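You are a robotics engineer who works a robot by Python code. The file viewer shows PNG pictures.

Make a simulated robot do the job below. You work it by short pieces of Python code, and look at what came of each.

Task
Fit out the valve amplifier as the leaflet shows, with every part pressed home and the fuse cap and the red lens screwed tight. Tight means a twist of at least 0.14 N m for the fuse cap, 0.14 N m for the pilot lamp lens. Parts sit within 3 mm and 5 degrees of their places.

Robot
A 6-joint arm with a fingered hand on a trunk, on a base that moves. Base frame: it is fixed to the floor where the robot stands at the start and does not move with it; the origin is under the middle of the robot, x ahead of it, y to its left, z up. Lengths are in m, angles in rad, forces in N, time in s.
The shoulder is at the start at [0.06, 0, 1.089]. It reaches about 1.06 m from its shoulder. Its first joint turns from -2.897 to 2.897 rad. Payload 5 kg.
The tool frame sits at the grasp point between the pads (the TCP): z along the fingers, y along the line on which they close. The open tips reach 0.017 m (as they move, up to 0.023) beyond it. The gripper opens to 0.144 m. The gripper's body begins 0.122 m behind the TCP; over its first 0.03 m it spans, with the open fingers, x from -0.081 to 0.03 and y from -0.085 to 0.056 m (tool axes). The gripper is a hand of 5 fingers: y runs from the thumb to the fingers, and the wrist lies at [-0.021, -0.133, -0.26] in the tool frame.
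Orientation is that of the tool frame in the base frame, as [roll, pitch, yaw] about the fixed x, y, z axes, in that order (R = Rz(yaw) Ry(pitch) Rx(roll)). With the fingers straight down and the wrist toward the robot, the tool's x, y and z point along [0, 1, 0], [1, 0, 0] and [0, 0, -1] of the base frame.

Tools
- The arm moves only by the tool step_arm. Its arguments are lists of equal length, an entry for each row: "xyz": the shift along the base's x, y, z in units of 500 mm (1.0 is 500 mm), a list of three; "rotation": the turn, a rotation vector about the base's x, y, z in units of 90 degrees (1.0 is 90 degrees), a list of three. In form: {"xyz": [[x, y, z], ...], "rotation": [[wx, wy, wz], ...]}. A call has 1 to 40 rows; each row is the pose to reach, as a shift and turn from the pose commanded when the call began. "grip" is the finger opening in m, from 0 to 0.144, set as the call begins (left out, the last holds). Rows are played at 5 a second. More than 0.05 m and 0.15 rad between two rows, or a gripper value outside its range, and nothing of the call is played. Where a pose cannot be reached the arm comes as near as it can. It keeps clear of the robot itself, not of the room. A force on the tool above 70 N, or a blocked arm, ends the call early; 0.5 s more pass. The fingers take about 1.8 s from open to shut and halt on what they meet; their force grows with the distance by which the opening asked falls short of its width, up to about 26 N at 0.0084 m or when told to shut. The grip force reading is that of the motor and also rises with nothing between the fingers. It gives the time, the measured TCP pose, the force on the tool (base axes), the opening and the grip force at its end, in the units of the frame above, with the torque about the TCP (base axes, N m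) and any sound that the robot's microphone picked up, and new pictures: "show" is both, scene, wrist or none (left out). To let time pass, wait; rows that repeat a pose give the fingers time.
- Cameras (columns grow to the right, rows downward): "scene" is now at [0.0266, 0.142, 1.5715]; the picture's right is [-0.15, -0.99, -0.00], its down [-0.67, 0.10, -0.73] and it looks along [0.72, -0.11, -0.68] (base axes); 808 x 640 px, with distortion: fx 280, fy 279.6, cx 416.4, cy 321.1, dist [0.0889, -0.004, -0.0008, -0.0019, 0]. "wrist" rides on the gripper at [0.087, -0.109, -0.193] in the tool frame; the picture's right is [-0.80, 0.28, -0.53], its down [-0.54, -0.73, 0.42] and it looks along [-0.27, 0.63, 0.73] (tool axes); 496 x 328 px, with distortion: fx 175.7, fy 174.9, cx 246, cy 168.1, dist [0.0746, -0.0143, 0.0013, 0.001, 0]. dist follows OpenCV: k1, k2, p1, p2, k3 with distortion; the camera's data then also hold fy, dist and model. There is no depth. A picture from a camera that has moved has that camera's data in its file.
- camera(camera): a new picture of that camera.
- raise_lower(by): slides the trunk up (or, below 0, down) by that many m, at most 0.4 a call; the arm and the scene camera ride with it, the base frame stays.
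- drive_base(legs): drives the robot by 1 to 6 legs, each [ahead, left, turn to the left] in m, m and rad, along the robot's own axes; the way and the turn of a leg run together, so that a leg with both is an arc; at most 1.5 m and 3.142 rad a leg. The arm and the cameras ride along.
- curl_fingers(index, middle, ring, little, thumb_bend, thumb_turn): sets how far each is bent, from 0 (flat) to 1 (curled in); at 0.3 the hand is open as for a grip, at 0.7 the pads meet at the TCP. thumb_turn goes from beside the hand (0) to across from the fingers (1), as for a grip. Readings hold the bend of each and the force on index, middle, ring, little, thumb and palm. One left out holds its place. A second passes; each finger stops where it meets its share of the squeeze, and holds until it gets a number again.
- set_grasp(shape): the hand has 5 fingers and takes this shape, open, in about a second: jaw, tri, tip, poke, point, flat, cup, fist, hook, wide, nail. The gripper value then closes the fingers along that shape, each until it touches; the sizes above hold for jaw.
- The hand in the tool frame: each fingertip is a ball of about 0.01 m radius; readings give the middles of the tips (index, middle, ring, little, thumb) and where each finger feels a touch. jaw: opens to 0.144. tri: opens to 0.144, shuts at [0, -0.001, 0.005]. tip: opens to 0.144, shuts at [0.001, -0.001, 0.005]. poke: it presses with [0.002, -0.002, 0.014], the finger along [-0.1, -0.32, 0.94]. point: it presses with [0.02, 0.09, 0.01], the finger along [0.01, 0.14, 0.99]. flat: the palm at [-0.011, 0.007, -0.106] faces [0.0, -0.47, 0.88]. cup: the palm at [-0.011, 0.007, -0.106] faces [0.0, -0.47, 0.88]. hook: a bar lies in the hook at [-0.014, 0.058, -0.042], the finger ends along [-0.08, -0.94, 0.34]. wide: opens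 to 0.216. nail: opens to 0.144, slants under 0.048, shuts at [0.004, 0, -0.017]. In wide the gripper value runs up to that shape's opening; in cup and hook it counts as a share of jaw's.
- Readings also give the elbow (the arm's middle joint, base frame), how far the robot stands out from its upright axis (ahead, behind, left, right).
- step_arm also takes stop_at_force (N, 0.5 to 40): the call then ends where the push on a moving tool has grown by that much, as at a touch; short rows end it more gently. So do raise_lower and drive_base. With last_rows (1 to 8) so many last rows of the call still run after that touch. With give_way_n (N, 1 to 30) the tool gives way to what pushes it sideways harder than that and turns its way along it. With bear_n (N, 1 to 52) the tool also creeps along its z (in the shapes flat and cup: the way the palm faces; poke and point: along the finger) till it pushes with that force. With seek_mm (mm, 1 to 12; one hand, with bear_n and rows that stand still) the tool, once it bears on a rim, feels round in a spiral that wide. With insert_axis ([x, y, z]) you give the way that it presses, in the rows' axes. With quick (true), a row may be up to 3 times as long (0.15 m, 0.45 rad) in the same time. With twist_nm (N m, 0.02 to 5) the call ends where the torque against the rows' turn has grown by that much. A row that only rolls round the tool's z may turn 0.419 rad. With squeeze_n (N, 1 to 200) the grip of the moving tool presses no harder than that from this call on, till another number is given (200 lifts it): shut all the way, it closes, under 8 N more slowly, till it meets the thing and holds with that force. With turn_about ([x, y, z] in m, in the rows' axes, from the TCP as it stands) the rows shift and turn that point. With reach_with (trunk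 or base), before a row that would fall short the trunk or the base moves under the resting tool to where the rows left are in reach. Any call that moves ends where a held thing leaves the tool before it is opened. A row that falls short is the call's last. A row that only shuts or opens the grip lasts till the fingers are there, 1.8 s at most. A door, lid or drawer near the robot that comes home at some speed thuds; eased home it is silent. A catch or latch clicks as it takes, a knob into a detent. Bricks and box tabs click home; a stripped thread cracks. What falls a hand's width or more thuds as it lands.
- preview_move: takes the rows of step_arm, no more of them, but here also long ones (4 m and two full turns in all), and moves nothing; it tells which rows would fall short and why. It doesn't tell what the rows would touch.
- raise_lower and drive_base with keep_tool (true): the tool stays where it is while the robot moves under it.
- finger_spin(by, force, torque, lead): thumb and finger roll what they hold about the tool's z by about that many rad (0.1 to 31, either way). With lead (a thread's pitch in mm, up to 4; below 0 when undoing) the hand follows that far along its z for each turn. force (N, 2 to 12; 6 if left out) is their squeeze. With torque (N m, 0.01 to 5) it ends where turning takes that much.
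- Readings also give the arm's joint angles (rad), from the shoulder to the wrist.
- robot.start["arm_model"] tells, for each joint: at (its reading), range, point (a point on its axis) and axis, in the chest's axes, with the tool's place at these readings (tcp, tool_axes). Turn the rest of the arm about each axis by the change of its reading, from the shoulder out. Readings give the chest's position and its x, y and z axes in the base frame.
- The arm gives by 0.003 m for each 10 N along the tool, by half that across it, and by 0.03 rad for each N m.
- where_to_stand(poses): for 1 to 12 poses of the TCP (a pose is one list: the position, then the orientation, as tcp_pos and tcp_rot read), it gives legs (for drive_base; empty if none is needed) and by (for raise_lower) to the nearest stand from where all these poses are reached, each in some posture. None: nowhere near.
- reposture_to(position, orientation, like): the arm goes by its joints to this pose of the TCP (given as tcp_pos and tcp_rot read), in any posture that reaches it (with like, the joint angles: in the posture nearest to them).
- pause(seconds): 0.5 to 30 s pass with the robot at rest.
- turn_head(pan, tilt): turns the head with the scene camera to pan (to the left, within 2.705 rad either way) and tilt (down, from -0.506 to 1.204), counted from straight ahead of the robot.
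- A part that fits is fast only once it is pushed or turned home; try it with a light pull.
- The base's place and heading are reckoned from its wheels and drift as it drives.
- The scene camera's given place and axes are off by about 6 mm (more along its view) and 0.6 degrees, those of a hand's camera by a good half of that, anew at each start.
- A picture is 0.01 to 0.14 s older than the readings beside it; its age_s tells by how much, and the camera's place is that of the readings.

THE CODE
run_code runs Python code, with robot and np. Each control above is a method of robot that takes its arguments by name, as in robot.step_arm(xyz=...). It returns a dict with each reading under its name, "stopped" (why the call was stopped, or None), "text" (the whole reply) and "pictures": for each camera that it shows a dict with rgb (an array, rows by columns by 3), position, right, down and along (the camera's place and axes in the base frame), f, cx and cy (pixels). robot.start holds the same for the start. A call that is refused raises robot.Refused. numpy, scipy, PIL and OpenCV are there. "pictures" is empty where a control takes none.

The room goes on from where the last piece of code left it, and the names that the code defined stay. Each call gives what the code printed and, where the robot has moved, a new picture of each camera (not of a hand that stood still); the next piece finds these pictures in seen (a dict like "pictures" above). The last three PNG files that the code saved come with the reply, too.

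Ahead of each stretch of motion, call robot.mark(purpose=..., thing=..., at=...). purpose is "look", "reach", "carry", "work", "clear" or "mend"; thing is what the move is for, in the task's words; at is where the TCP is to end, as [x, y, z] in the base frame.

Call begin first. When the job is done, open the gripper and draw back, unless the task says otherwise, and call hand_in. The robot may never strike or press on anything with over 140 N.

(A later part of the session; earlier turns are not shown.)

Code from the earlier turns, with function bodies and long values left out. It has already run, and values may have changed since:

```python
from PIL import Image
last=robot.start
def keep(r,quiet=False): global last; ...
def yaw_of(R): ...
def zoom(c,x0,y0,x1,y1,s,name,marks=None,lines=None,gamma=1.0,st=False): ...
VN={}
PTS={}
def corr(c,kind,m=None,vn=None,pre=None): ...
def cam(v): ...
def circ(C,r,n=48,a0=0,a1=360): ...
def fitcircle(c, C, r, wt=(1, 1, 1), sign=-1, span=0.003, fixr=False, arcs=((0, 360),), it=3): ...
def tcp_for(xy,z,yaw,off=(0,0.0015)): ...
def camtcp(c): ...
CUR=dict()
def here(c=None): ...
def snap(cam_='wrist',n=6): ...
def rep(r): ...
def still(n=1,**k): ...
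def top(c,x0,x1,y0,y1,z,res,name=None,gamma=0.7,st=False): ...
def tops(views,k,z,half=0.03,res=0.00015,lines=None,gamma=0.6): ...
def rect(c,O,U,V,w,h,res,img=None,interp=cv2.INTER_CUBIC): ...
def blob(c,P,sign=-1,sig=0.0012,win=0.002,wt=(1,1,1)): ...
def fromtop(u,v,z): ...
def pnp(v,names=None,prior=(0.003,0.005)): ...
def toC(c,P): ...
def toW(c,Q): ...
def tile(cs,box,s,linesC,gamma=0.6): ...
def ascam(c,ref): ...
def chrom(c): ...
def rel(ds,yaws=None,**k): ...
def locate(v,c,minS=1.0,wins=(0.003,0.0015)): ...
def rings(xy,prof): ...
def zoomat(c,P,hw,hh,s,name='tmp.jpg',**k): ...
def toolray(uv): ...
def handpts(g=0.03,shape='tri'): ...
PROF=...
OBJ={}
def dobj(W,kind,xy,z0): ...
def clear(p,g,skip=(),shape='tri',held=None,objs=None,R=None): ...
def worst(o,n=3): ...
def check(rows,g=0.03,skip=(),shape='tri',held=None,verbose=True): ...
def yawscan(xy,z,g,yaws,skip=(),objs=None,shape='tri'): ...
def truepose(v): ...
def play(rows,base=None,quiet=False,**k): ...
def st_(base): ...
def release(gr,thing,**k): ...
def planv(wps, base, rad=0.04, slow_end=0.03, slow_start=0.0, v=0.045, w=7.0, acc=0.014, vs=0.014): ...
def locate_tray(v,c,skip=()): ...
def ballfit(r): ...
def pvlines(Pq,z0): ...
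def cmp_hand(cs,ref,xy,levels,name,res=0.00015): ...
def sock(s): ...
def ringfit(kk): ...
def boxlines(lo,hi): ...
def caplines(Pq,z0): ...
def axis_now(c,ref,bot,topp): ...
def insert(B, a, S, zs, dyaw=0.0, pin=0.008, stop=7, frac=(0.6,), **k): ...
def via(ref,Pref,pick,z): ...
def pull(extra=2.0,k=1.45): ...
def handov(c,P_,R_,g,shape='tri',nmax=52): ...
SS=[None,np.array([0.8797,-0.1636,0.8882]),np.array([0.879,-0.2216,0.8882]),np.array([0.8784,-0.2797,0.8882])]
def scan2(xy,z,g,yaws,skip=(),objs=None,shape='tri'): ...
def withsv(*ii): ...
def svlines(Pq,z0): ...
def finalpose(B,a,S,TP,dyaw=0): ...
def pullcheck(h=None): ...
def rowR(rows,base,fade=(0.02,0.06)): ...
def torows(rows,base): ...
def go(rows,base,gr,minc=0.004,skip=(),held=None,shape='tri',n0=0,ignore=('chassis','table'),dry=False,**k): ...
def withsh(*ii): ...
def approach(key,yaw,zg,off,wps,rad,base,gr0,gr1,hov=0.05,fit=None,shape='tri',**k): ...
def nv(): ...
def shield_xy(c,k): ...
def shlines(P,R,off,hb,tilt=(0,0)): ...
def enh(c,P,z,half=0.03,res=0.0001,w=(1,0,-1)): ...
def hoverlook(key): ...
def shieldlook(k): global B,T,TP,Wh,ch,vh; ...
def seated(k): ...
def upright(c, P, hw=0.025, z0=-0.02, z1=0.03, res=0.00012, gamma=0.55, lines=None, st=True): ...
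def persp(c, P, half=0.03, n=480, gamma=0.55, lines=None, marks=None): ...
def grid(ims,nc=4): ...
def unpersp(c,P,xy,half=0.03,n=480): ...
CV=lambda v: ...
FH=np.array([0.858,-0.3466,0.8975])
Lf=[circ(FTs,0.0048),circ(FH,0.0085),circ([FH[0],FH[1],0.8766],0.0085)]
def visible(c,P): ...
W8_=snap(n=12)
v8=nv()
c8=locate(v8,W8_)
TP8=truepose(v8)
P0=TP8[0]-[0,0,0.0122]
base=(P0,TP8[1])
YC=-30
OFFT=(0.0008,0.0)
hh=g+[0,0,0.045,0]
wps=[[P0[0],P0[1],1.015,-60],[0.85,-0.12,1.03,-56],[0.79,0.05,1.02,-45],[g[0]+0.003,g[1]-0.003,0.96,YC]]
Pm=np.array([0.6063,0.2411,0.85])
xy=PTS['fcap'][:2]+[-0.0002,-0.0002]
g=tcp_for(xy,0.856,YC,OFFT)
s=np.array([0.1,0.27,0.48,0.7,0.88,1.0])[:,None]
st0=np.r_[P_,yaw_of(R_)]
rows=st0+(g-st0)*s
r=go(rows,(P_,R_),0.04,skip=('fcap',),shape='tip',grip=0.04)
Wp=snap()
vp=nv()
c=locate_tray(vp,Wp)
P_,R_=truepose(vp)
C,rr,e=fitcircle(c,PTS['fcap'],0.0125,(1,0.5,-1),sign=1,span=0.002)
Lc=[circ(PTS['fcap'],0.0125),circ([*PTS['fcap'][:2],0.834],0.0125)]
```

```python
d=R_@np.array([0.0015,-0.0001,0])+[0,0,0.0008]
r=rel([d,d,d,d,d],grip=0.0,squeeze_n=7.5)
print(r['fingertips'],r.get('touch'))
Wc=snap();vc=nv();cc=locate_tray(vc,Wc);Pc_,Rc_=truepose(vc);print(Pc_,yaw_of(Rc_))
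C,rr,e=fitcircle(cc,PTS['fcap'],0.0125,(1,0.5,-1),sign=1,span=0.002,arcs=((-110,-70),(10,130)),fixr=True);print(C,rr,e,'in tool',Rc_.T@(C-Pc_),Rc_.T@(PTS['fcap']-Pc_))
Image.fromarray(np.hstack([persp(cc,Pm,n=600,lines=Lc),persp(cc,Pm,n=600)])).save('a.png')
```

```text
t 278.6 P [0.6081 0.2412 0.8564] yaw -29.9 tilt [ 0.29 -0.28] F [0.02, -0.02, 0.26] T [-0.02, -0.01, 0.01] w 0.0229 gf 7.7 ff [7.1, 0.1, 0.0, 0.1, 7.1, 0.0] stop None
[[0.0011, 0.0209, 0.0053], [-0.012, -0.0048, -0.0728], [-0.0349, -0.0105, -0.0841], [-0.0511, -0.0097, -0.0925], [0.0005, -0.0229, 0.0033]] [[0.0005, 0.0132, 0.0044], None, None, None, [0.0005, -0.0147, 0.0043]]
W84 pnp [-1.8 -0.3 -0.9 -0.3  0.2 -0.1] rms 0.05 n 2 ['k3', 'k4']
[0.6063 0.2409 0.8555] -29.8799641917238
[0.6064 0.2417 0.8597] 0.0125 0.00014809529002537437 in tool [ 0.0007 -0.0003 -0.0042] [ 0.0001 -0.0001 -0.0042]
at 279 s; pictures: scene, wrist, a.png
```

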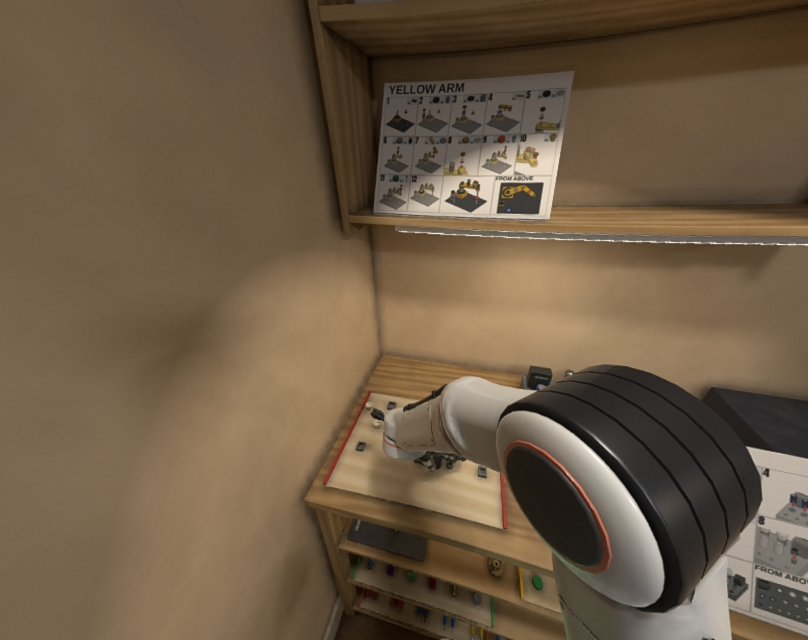

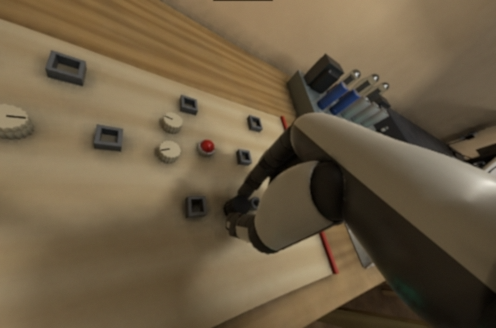

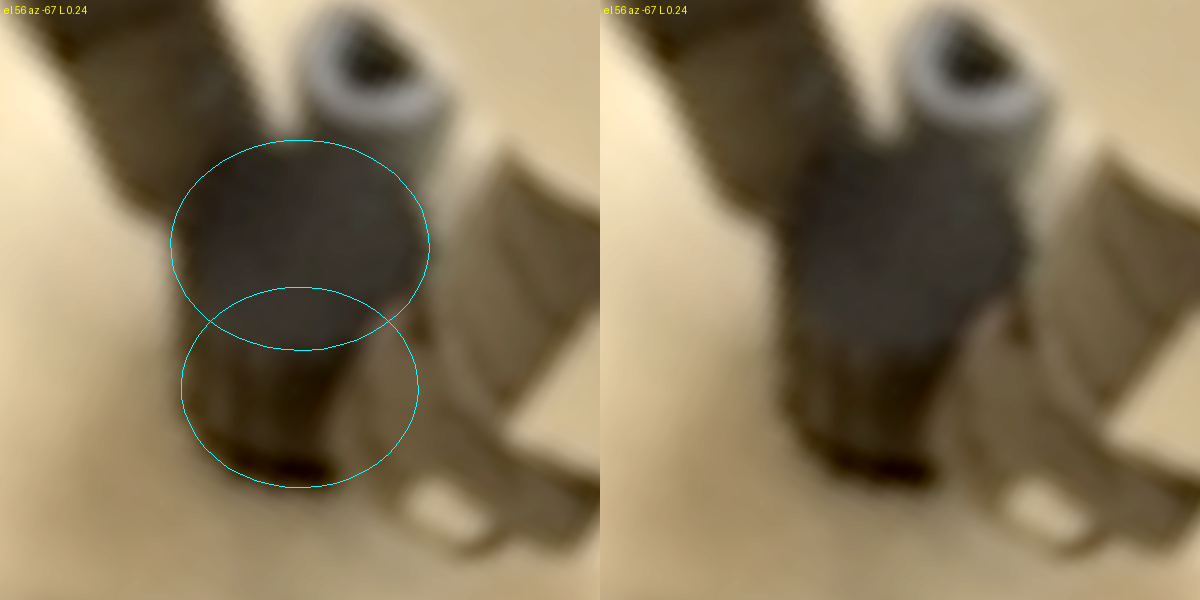

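```python
OBJ.pop('fcap');PROF['fcap']=[(0,0.0127),(0.0257,0.0127)]
hb=Pc_[2]-0.834;offC=(0.0004,-0.0003)
h=tcp_for(FH,0.921+hb,-60,offC);print(h,hb)
base=(Pc_,Rc_)
wps=[[Pc_[0],Pc_[1],0.93,YC],[0.80,0.04,1.02,-45],[0.855,-0.12,1.02,-56],[h[0],h[1]+0.002,1.005,-60],h]
rows=planv(wps,base,rad=0.05,slow_start=0.008,slow_end=0.015)
robot.mark(purpose='carry',thing='fuse cap',at=h[:3].tolist())
r=go(rows,base,0.025,held=('fcap',hb),shape='tip',skip=('fh',))
print(r['fingertips'],r.get('touch'))
Wh=snap(n=12);vh=nv();ch=locate(vh,Wh);TP=truepose(vh);print(vh,TP[0],yaw_of(TP[1]),np.degrees(TP[1][:2,2]))
Bc,ac=axis_now(ch,cc,np.r_[C[:2],0.834],np.r_[C[:2],0.8597]);Tc=Bc+ac*0.0257;print(Bc,ac,Bc[:2]-FH[:2])
Lf=[circ(Tc,0.0125),circ(Bc,0.0125),circ(FH,0.0085),circ([FH[0],FH[1],0.8766],0.0085)]
Pm=np.r_[FH[:2],0.915]
Image.fromarray(np.hstack([persp(ch,Pm,half=0.035,n=750,lines=Lf),persp(ch,Pm,half=0.035,n=750)])).save('a.png')
S=snap('scene',16);cS=corr(S,'s',None,VN['S4'])
Image.fromarray(np.hstack([persp(cS,Pm,half=0.045,n=750,lines=Lf,gamma=0.8),persp(cS,Pm,half=0.045,n=750,gamma=0.8)])).save('b.png')
```

```text
[  0.8578  -0.3471   0.9425 -60.    ] 0.021529960497164935
rows 21 ikerr 0.0000 [('stand', 14, 0), ('S3', 27, 20), ('T2b', 33, 20), ('T2', 38, 20), ('S2', 44, 15)] min|q6| 0.83 dq [0.09 0.06 0.   0.09 0.05 0.05 0.12] qend [ 0.39  0.71  0.    1.28 -0.82  0.83  0.82]
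t 284.0 P [ 0.8592 -0.345   0.9425] yaw -59.8 tilt [-0.03  0.46] F [0.3, 1.1, 0.1] T [-0.02, -0.01, 0.05] w 0.0226 gf 7.5 ff [6.9, 0.0, 0.1, 0.0, 7.0, 0.1] stop None
   aim [  0.8578  -0.3471   0.9425 -60.    ] err [ 1.4  2.  -0.1]
[[0.0003, 0.0209, 0.0049], [-0.0115, -0.0028, -0.0826], [-0.0361, -0.0059, -0.0929], [-0.0529, -0.007, -0.1001], [-0.0001, -0.0224, 0.0045]] [[0.0007, 0.0141, 0.0048], None, None, None, [-0.0004, -0.0125, 0.0045]]
W85 pnp [-0.5 -1.5  1.  -0.2  0.1 -0.1] rms 0.08 n 10
W85 [ 0.8586 -0.3466  0.9435] -59.78284039812543 [-0.036   0.4439]
[ 0.859  -0.3456  0.922 ] [ 0.0023 -0.0146  0.9999] [0.001 0.001]
at 284 s; pictures: scene, wrist, a.png, b.png
```

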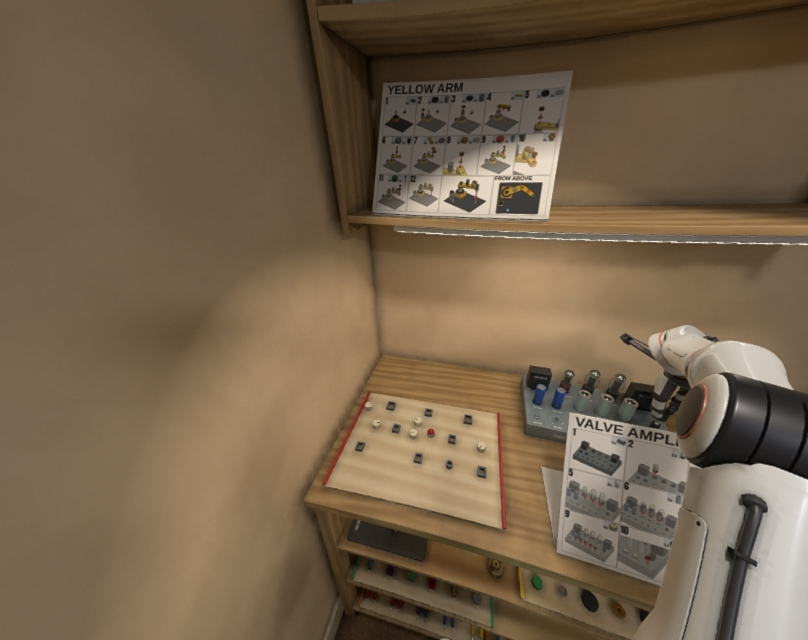

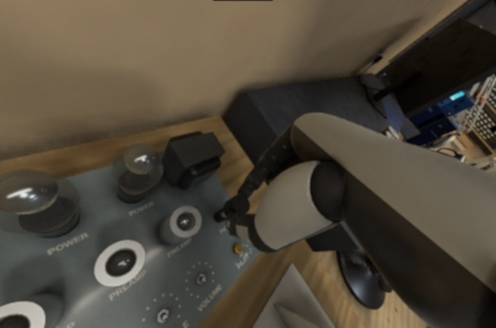

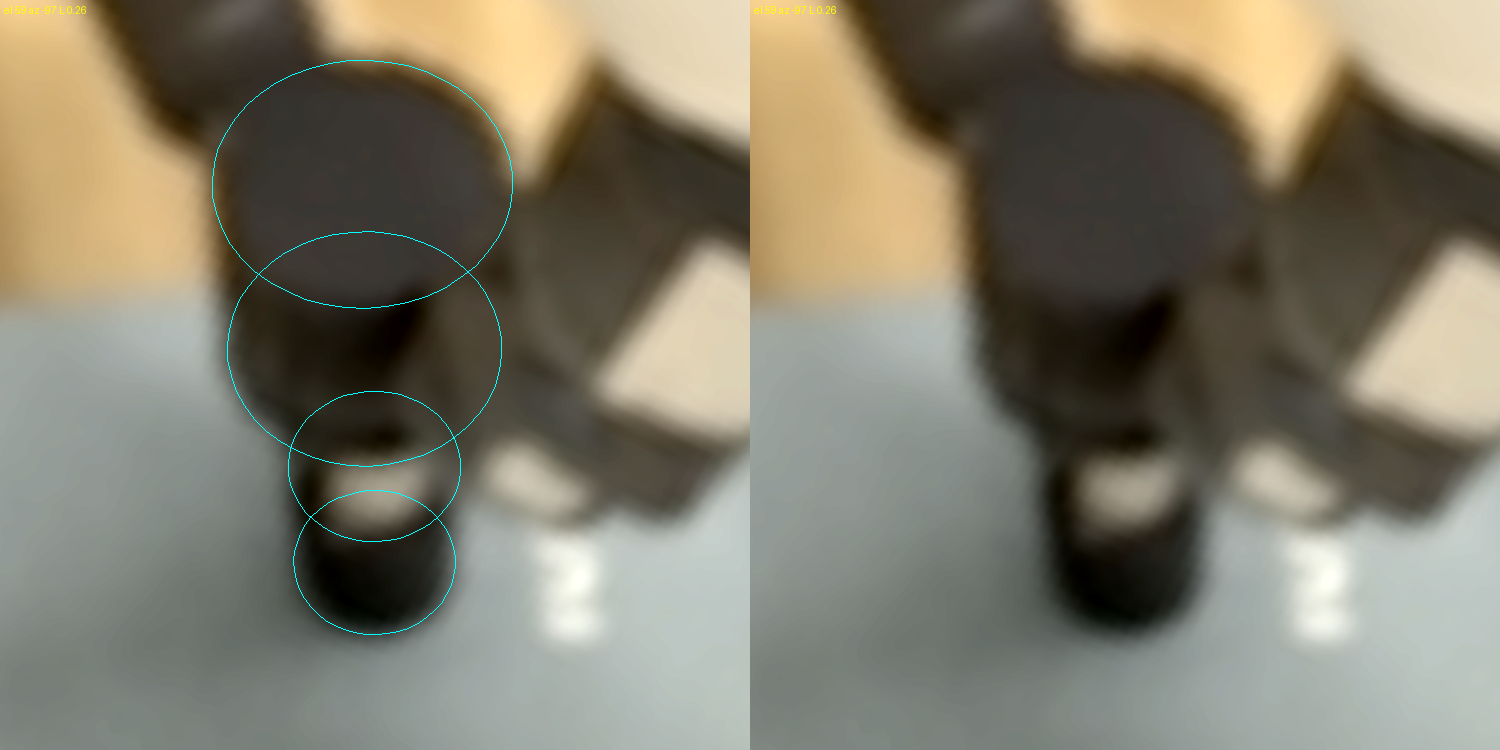

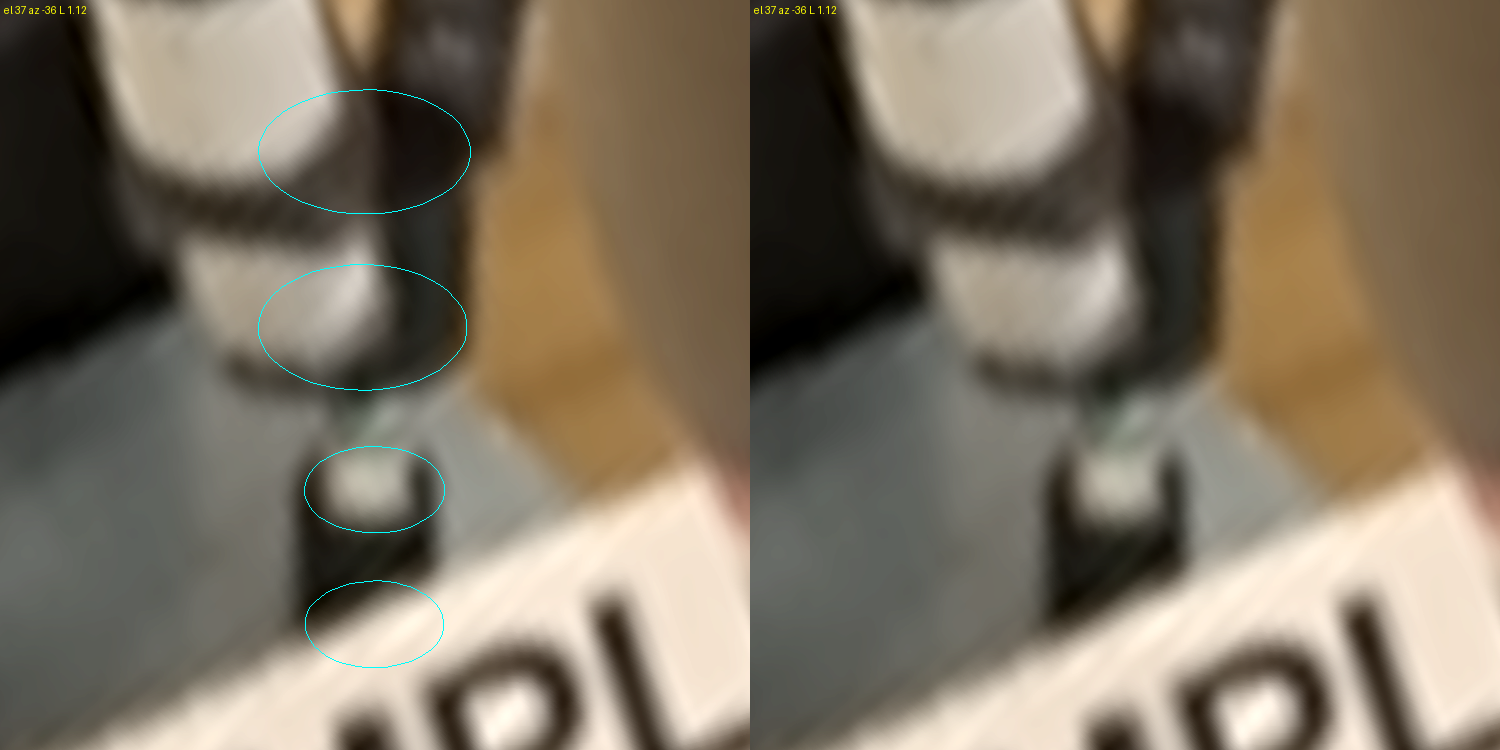

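```python
robot.mark(purpose='carry',thing='fuse cap',at=[h[0],h[1],0.913])
z0=CUR['P'][2]
r=insert(Bc+[0.0001,-0.0002,0],ac,FH,[3,8,13,18,22,25,28,31,34,37],pin=0.0,stop=3)
print('went',(z0-CUR['P'][2])*1000,r.get('touch'))
W2_=snap(n=12);v2=nv();c2=locate(v2,W2_);TP2=truepose(v2);print(TP2[0],np.degrees(TP2[1][:2,2]))
B2,a2=axis_now(c2,cc,np.r_[C[:2],0.834],np.r_[C[:2],0.8597]);T2=B2+a2*0.0257;print(B2,a2,B2[:2]-FH[:2])
Lf=[circ(T2,0.0125),circ(B2,0.0125),circ([FH[0],FH[1],0.8766],0.0085)]
Pm=np.r_[FH[:2],0.905]
Image.fromarray(np.hstack([persp(c2,Pm,half=0.035,n=750,lines=Lf),persp(c2,Pm,half=0.035,n=750)])).save('a.png')
```

```text
shift [ -1.1  -0.8 -24.5] turn [-0.84 -0.13  0.  ]
t 286.0 P [ 0.8571 -0.3461  0.9187] yaw -59.7 tilt [ 0.04 -0.68] F [0.4, 1.3, -1.3] T [0.06, 0.0, -0.03] w 0.0226 gf 7.6 ff [6.1, 0.0, 0.1, 0.0, 8.0, 0.0] stop stopped in row 8: the force on the tool changed by as much as was asked; the commanded pose now lies on the row's line, as far along as the tool got
    {'stopped in row 8': "the force on the tool changed by as much as was asked; the commanded pose now lies on the row's line, as far along as the tool got"}
went 23.783273810122687 [[0.0012, 0.0139, 0.0042], None, None, None, [0.0001, -0.0137, 0.0046]]
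W86 pnp [ 0.5 -0.5  0.  -0.  -0.1  0. ] rms 0.09 n 9
[ 0.8575 -0.3465  0.9187] [ 0.0395 -0.686 ]
[ 0.858  -0.346   0.8972] [0.001  0.0051 1.    ] [-0.      0.0006]
at 286 s; pictures: scene, wrist, a.png
```

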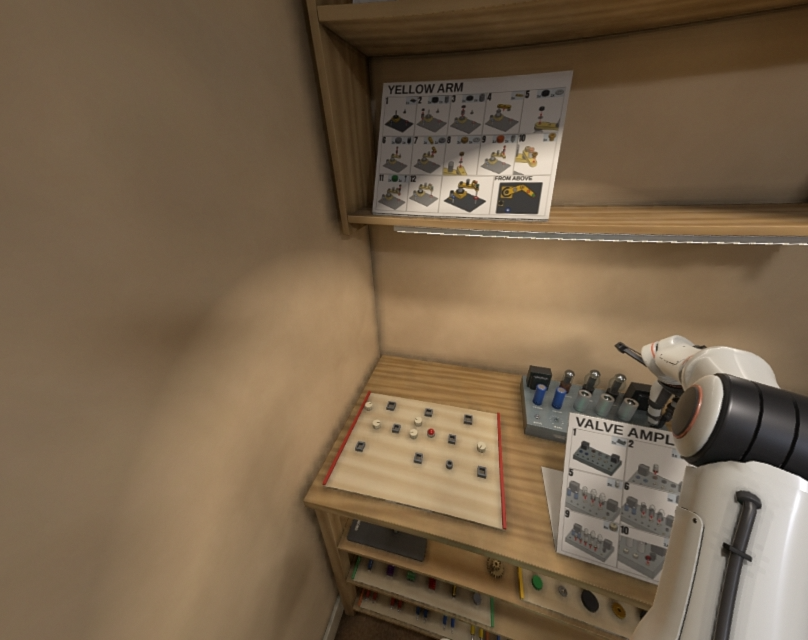

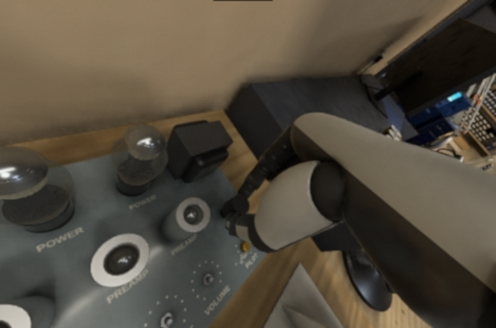

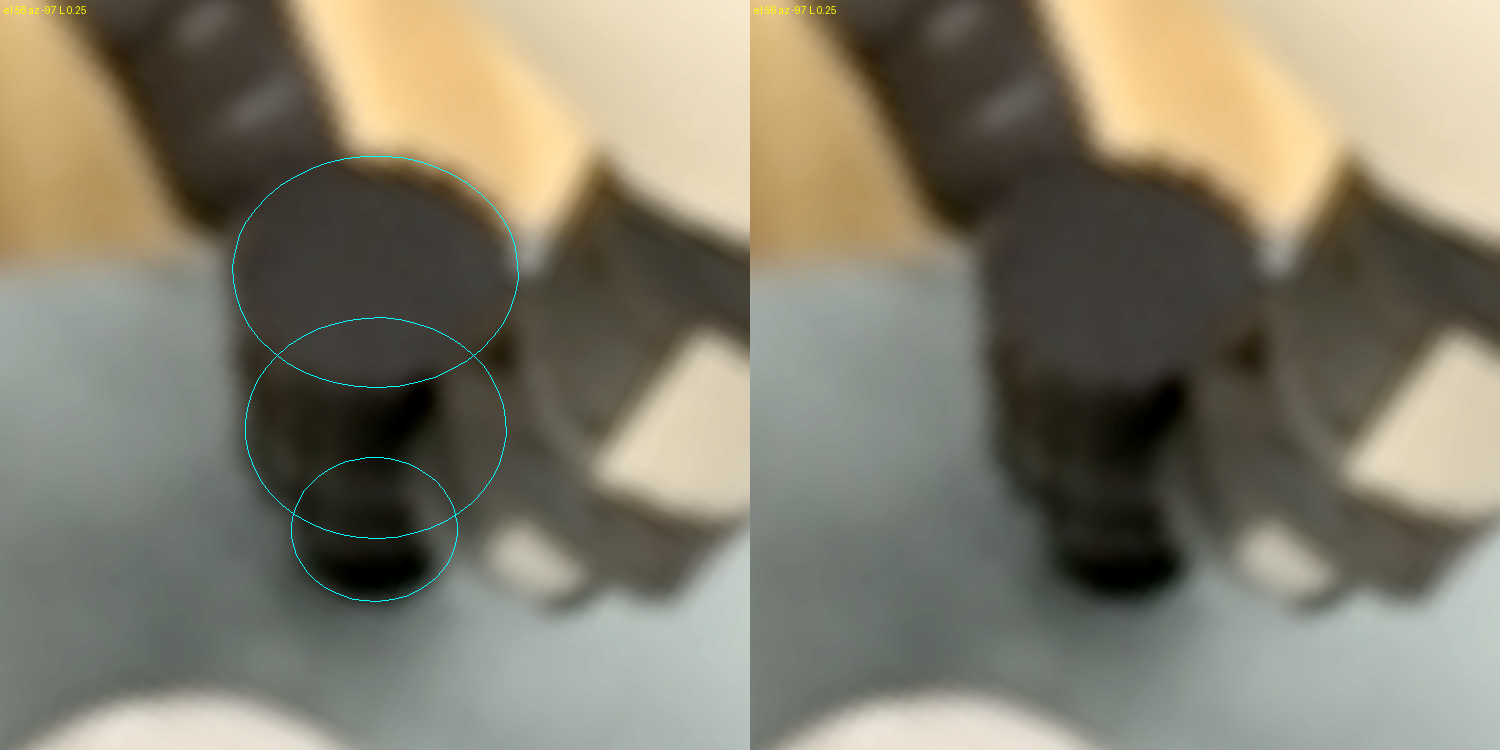

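```python
r=keep(robot.pause(seconds=1.0),True);print(r['text'])
```

```text
time_s: 287.0
tcp_pos: [0.8557, -0.3463, 0.9186]
tcp_rot: [3.13, 0.003, 0.529]
force: [-0.1, 3.4, -0.4]
mean force: [0.5, 2.47, -1.09]
wrist_torque: [0.04, 0.01, -0.03]
width: 0.0226
gripper_force: 7.5
shape: tip
bend: [0.64, 1.0, 1.0, 1.0, 0.64, 1.0]
finger forces: [6.0, 0.0, 0.0, 0.0, 8.0, 0.1]
fingertips: [[0.0003, 0.0209, 0.0049], [-0.0115, -0.0028, -0.0826], [-0.0361, -0.0059, -0.0929], [-0.0529, -0.007, -0.1001], [0.0018, -0.0221, 0.0033]]
touch: [[0.0012, 0.012, 0.0052], -, -, -, [0.0004, -0.0139, 0.005]]
joint angles: [0.379, 0.714, 0.0, 1.33, -0.86, 0.771, 0.902]
elbow: [0.4135, -0.0974, 1.331]
trunk travel left (down, up): [-0.498, 0.092]
robot x, y, heading: [0.1118, 0.0017, -0.004]
stands out: [0.802, 0.319, 0.319, 0.418]
chest position: [0.1098, 0.0007, 1.0891]
chest axes: [[1.0, -0.0017, -0.0016], [0.0017, 1.0, 0.0003], [0.0016, -0.0003, 1.0]]
head pan, tilt: [0.25, 0.552]
at 287 s; pictures: scene, wrist
```

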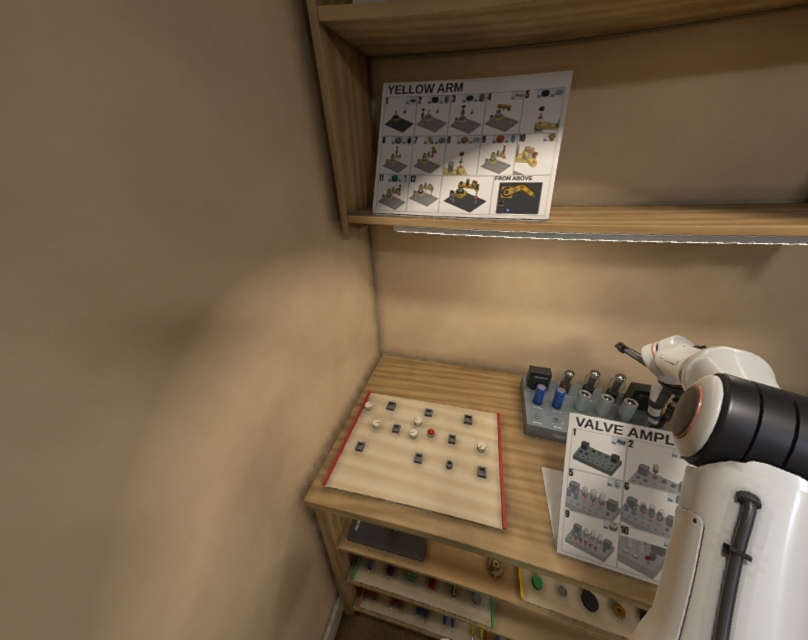

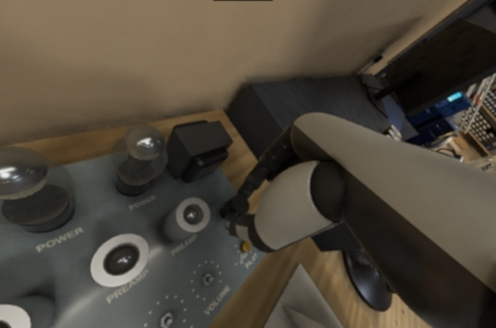

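```python
robot.mark(purpose='work',thing='fuse cap',at=[h[0],h[1],0.913])
z1=CUR['P'][2]
d=[0.0002,0.0008,0]
r=rel([d]*4,bear_n=3,insert_axis=[0,0,-1]);print(r['force'],(z1-CUR['P'][2])*1000,r.get('touch'))
W3_=snap(n=12);v3=nv();c3=locate(v3,W3_);TP3=truepose(v3);print(TP3[0],np.degrees(TP3[1][:2,2]))
Image.fromarray(np.hstack([persp(c3,Pm,half=0.035,n=750,lines=Lf),persp(c3,Pm,half=0.035,n=750)])).save('a.png')
```

```text
t 288.0 P [ 0.8579 -0.3451  0.9175] yaw -59.7 tilt [ 0.23 -0.74] F [0.65, 0.75, 2.93] T [0.06, 0.04, 0.0] w 0.0226 gf 7.2 ff [7.1, 0.1, 0.0, 0.1, 7.5, 0.0] stop None
[0.7, 0.8, 2.6] 1.2226481128143618 [[0.0012, 0.0134, 0.0047], None, None, None, [-0.0005, -0.0132, 0.0052]]
W87 pnp [-0.4 -1.3  0.3  0.1  0.1  0.1] rms 0.09 n 9
[ 0.8576 -0.3463  0.9177] [ 0.2217 -0.737 ]
at 288 s; pictures: scene, wrist, a.png
```

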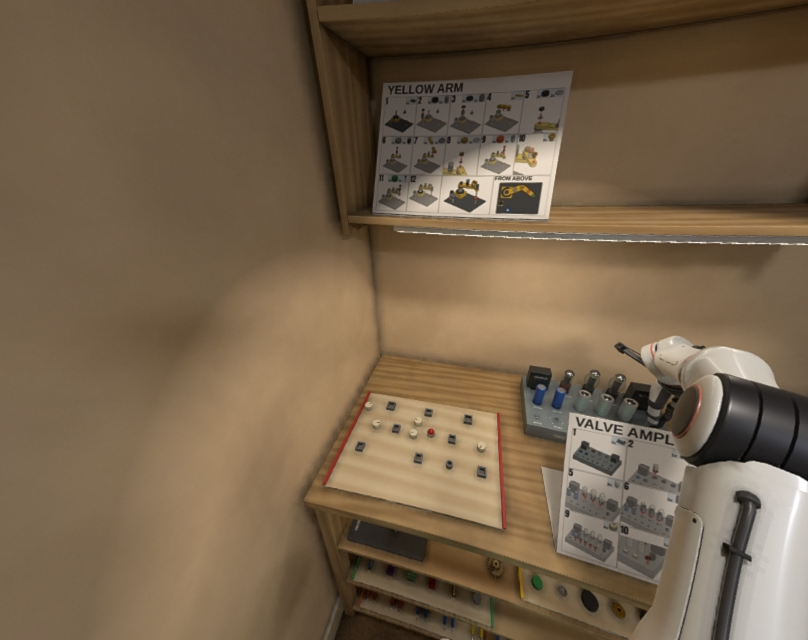

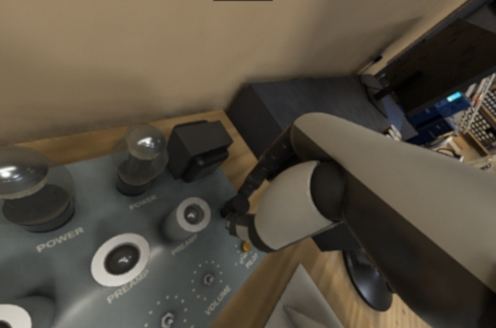

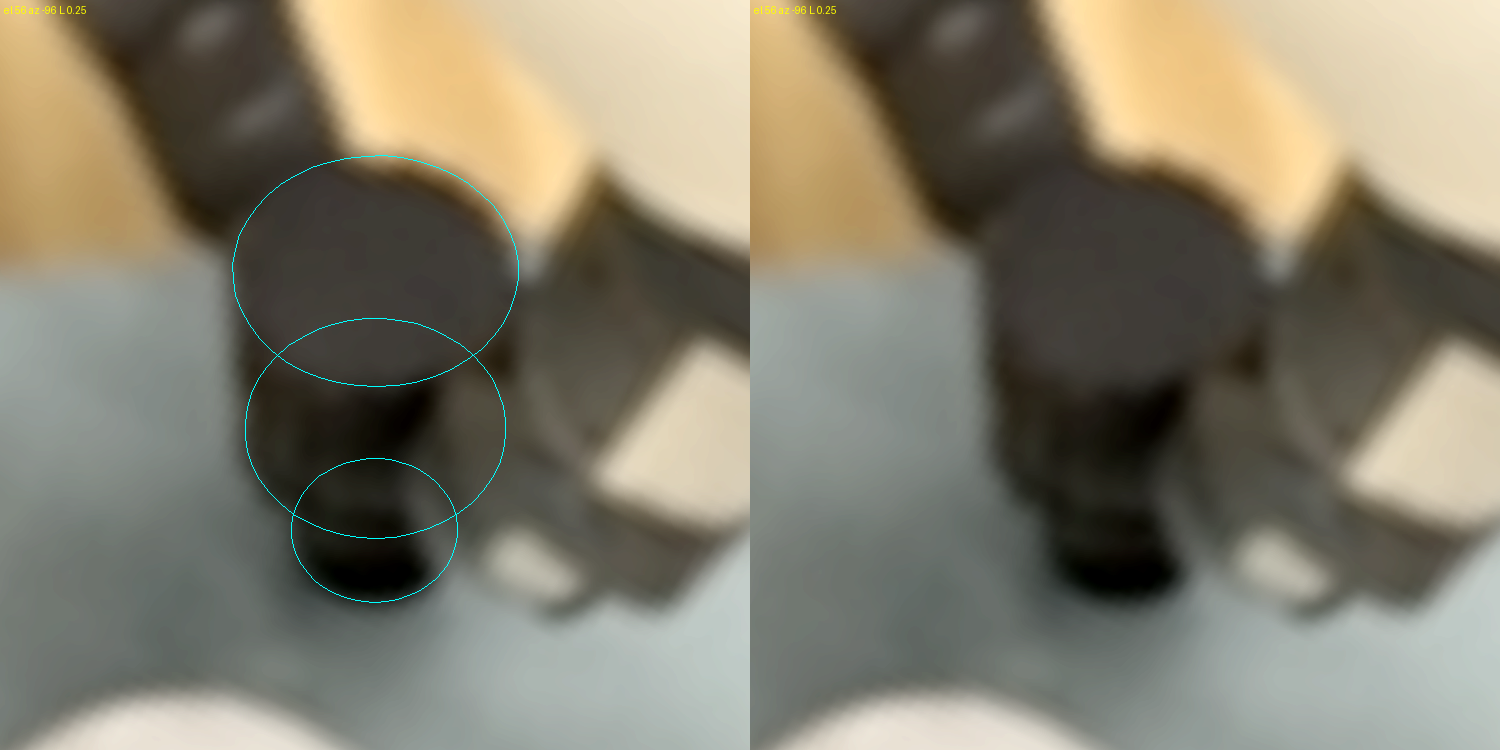

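```python
z1=CUR['P'][2]
r=keep(robot.finger_spin(by=9.0,force=9,torque=0.18,lead=2.0),True);here();print(r['text']);rep(r)
W4_=snap(n=12);v4=nv();c4=locate(v4,W4_);TP4=truepose(v4);print(TP4[0],np.degrees(TP4[1][:2,2]))
Image.fromarray(np.hstack([persp(c4,Pm,half=0.035,n=750,lines=Lf),persp(c4,Pm,half=0.035,n=750)])).save('a.png')
```

```text
time_s: 314.4
tcp_pos: [0.8562, -0.3457, 0.9122]
tcp_rot: [3.129, 0.003, 0.529]
force: [-0.6, 0.1, -0.5]
wrist_torque: [-0.04, -0.01, 0.02]
width: 0.028
gripper_force: 0.1
shape: tip
bend: [0.63, 0.95, 0.98, 0.99, 0.65, 1.0]
finger forces: [0.0, 0.1, 0.1, 0.1, 0.1, 0.1]
fingertips: [[0.0103, 0.0232, 0.005], [-0.0123, -0.0043, -0.0713], [-0.0358, -0.0087, -0.0841], [-0.0515, -0.009, -0.093], [-0.0107, -0.0242, 0.0042]]
joint angles: [0.377, 0.721, 0.0, 1.335, -0.871, 0.761, 0.922]
elbow: [0.4121, -0.0972, 1.3305]
trunk travel left (down, up): [-0.498, 0.092]
robot x, y, heading: [0.1117, 0.0017, -0.004]
stands out: [0.802, 0.319, 0.319, 0.418]
chest position: [0.1097, 0.0006, 1.0891]
chest axes: [[1.0, -0.0017, -0.0015], [0.0017, 1.0, 0.0004], [0.0015, -0.0004, 1.0]]
head pan, tilt: [0.25, 0.552]
fingers rolled: 9.023
strokes: 13
t 314.4 P [ 0.8585 -0.345   0.9126] yaw -59.7 tilt [ 0.19 -0.68] F [-0.6, 0.1, -0.5] T [-0.04, -0.01, 0.02] w 0.028 gf 0.1 ff [0.0, 0.1, 0.1, 0.1, 0.1, 0.1] stop None
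    {'fingers rolled': 9.023, 'strokes': 13}
W88 pnp [-1.  -1.1 -0.2 -0.1  0.  -0.1] rms 0.07 n 9
[ 0.8575 -0.3461  0.9124] [ 0.1864 -0.6909]
at 314 s; pictures: scene, wrist, a.png
```

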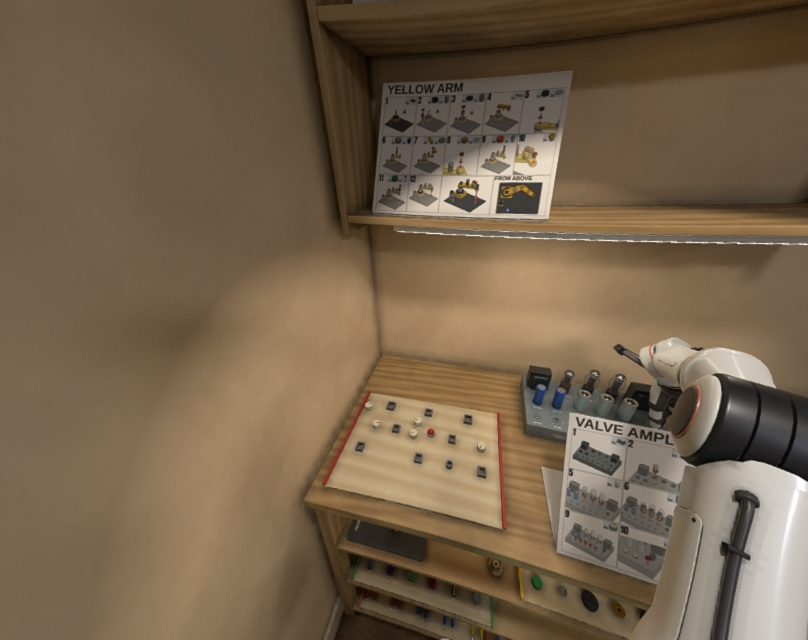

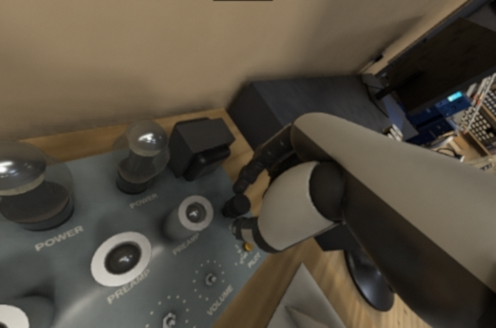

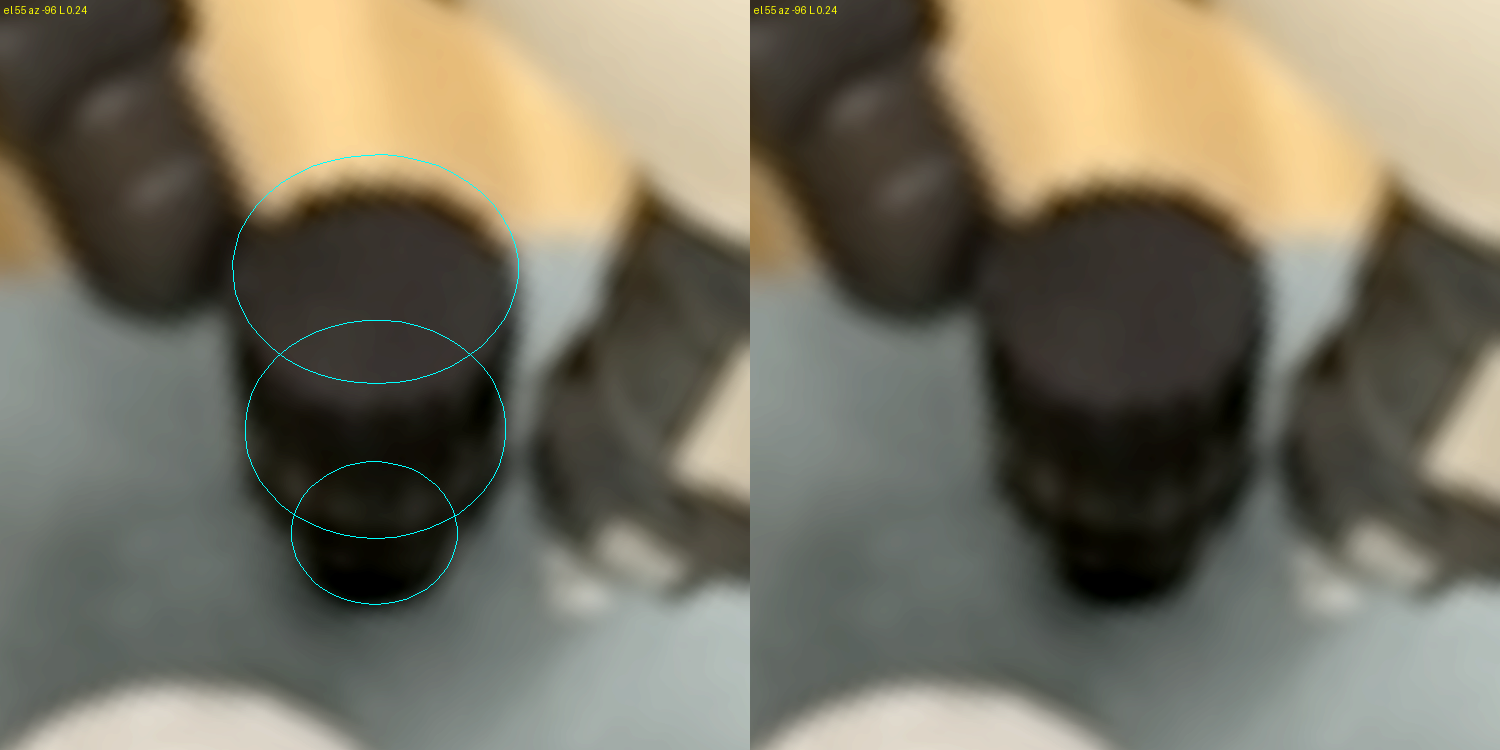

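```python
r=keep(robot.finger_spin(by=14.0,force=9,torque=0.18,lead=2.0),True);here();print(r['text']);rep(r)
W4_=snap(n=12);v4=nv();c4=locate(v4,W4_);TP4=truepose(v4);print(TP4[0],np.degrees(TP4[1][:2,2]))
Image.fromarray(np.hstack([persp(c4,Pm,half=0.035,n=750,lines=Lf),persp(c4,Pm,half=0.035,n=750)])).save('a.png')
```

```text
time_s: 381.2
tcp_pos: [0.8567, -0.3448, 0.9092]
tcp_rot: [3.131, -0.022, 0.0]
force: [-0.4, 0.4, -1.0]
mean force: [-0.67, -0.12, 0.1]
wrist_torque: [-0.01, 0.03, 0.01]
width: 0.0346
gripper_force: 0.1
shape: tip
bend: [0.6, 0.93, 0.95, 0.96, 0.6, 1.0]
finger forces: [0.1, 0.1, 0.0, 0.1, 0.1, 0.1]
fingertips: [[0.0, 0.0272, 0.006], [-0.0137, -0.0064, -0.068], [-0.0372, -0.0105, -0.0786], [-0.0514, -0.0116, -0.0886], [-0.0008, -0.0281, 0.0036]]
joint angles: [0.307, 0.871, 0.0, 1.086, -1.065, 1.25, 1.246]
elbow: [0.4505, -0.0871, 1.2885]
trunk travel left (down, up): [-0.498, 0.092]
robot x, y, heading: [0.1117, 0.0016, -0.004]
stands out: [0.848, 0.319, 0.319, 0.407]
chest position: [0.1098, 0.0006, 1.0891]
chest axes: [[1.0, -0.0017, -0.0017], [0.0017, 1.0, 0.0004], [0.0017, -0.0004, 1.0]]
head pan, tilt: [0.25, 0.552]
fingers rolled: 8.814
strokes: 14
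t 381.2 P [ 0.8588 -0.3445  0.909 ] yaw -89.9 tilt [ 1.18 -0.59] F [-0.67, -0.12, 0.1] T [-0.01, 0.03, 0.01] w 0.0346 gf 0.1 ff [0.1, 0.1, 0.0, 0.1, 0.1, 0.1] stop None
    {'fingers rolled': 8.814, 'strokes': 14}
W89 pnp [-0.6 -2.  -0.4 -0.  -0.1  0.3] rms 0.10 n 7
[ 0.8582 -0.3466  0.9087] [ 1.1826 -0.5902]
at 381 s; pictures: scene, wrist, a.png
```

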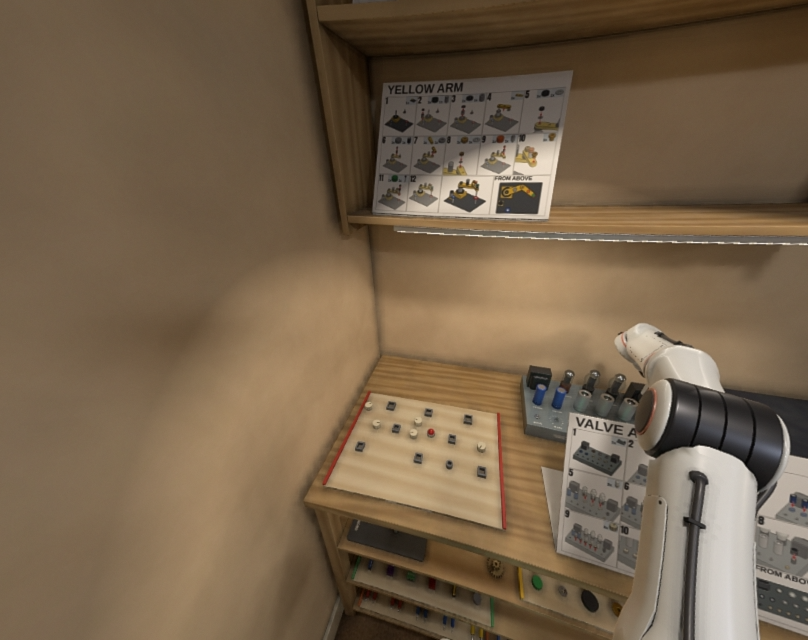

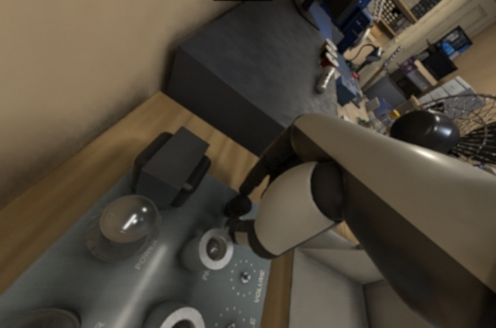

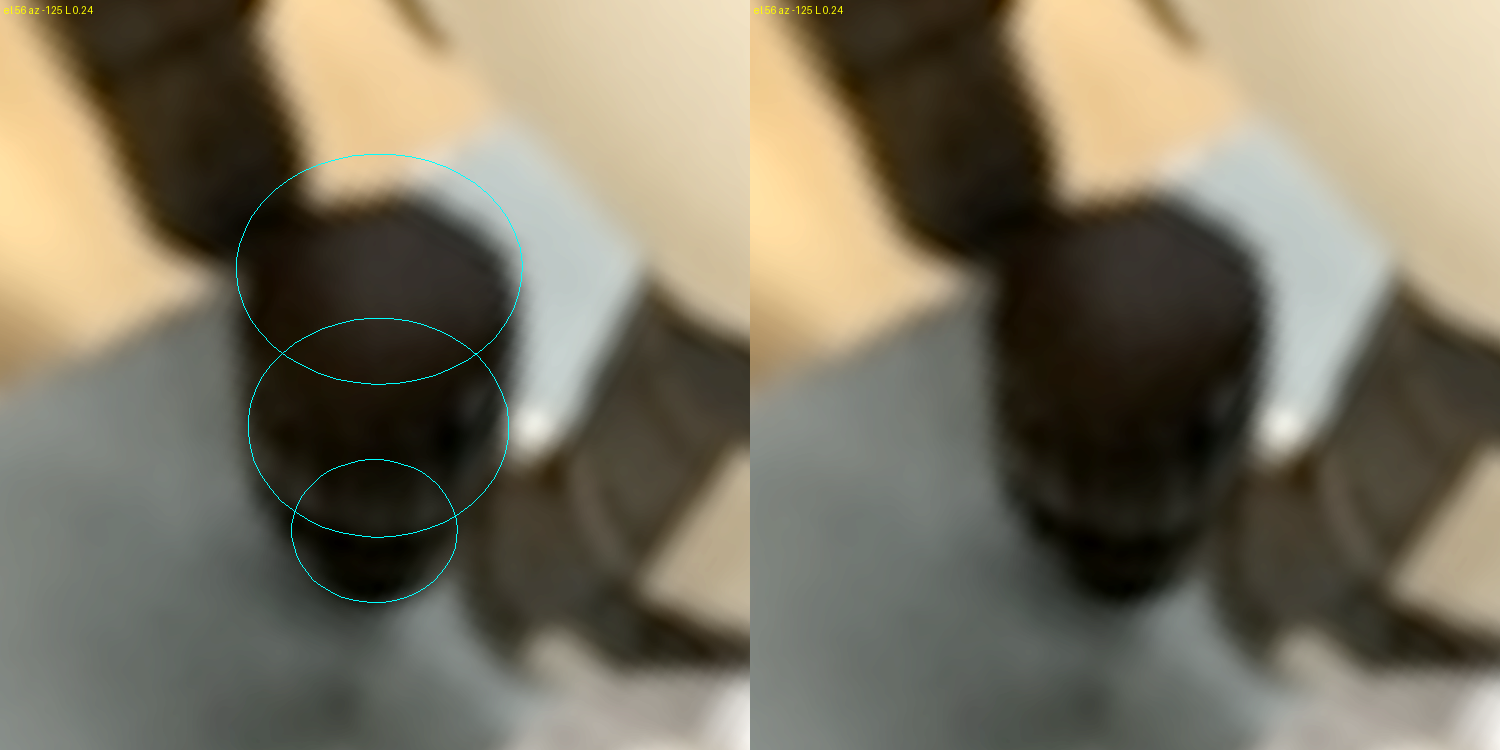

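```python
print({k:v for k,v in r.items() if k not in('pictures','text')}.keys())
for vv in ('W85','W88','W89'):
    cv=cam(vv)
    for k in (3,2):
        C_,rr,e=fitcircle(cv,np.r_[SS[k][:2],0.941],0.0095,(-1,-1,-1),span=0.002);print(vv,k,np.round((C_[:2]-SS[k][:2])*1000,1),round(rr,4),round(e,5))
S=snap('scene',16);cS=corr(S,'s',None,VN['S4'])
ims=[]
for vv in ('W87','W88','W89'):
    cv=cam(vv);ims.append(persp(cv,np.r_[FH[:2],0.905],half=0.03,n=600,gamma=0.8,lines=[circ(np.r_[FH[:2],z],0.0123,a0=170,a1=330) for z in (0.9225,0.9195,0.9165)]))
Image.fromarray(np.hstack(ims)).save('a.png')
Image.fromarray(Wh['rgb']).resize((992,656),Image.BICUBIC).save('c.png')
zoom(c4,170,150,300,290,7,'b.png',gamma=0.55)
for y in (-90,-80,-70,-60,-50,-40): print(y,worst(clear(np.r_[FH[:2],0.909,y],0.03,skip=('fh','chassis'),shape='tip')))
```

```text
dict_keys(['stopped', 'time_s', 'tcp_pos', 'tcp_rot', 'force', 'mean force', 'wrist_torque', 'width', 'gripper_force', 'shape', 'bend', 'finger forces', 'fingertips', 'joint angles', 'elbow', 'trunk travel left (down, up)', 'robot x, y, heading', 'stands out', 'chest position', 'chest axes', 'head pan, tilt', 'fingers rolled', 'strokes'])
W85 3 [ 0.2 -0.5] 0.0096 0.00011
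W85 2 [ 0.3 -0.2] 0.0099 8e-05
W88 3 [ 0.1 -0.2] 0.0096 0.00016
W88 2 [ 0.1 -0.2] 0.01 7e-05
W89 3 [-0.1 -0. ] 0.0098 0.0001
W89 2 [-0.4  0.5] 0.0105 0.0
-90 [('S3', 0), ('T2b', 47), ('S2', 51)]
-80 [('S3', 6), ('T2b', 40), ('T2', 44)]
-70 [('S3', 13), ('T2b', 31), ('T2', 35)]
-60 [('S3', 21), ('T2b', 23), ('T2', 26)]
-50 [('T2b', 14), ('T2', 18), ('S3', 28)]
-40 [('T2b', 8), ('T2', 12), ('S3', 35)]
at 381 s; pictures: a.png, c.png, b.png
```

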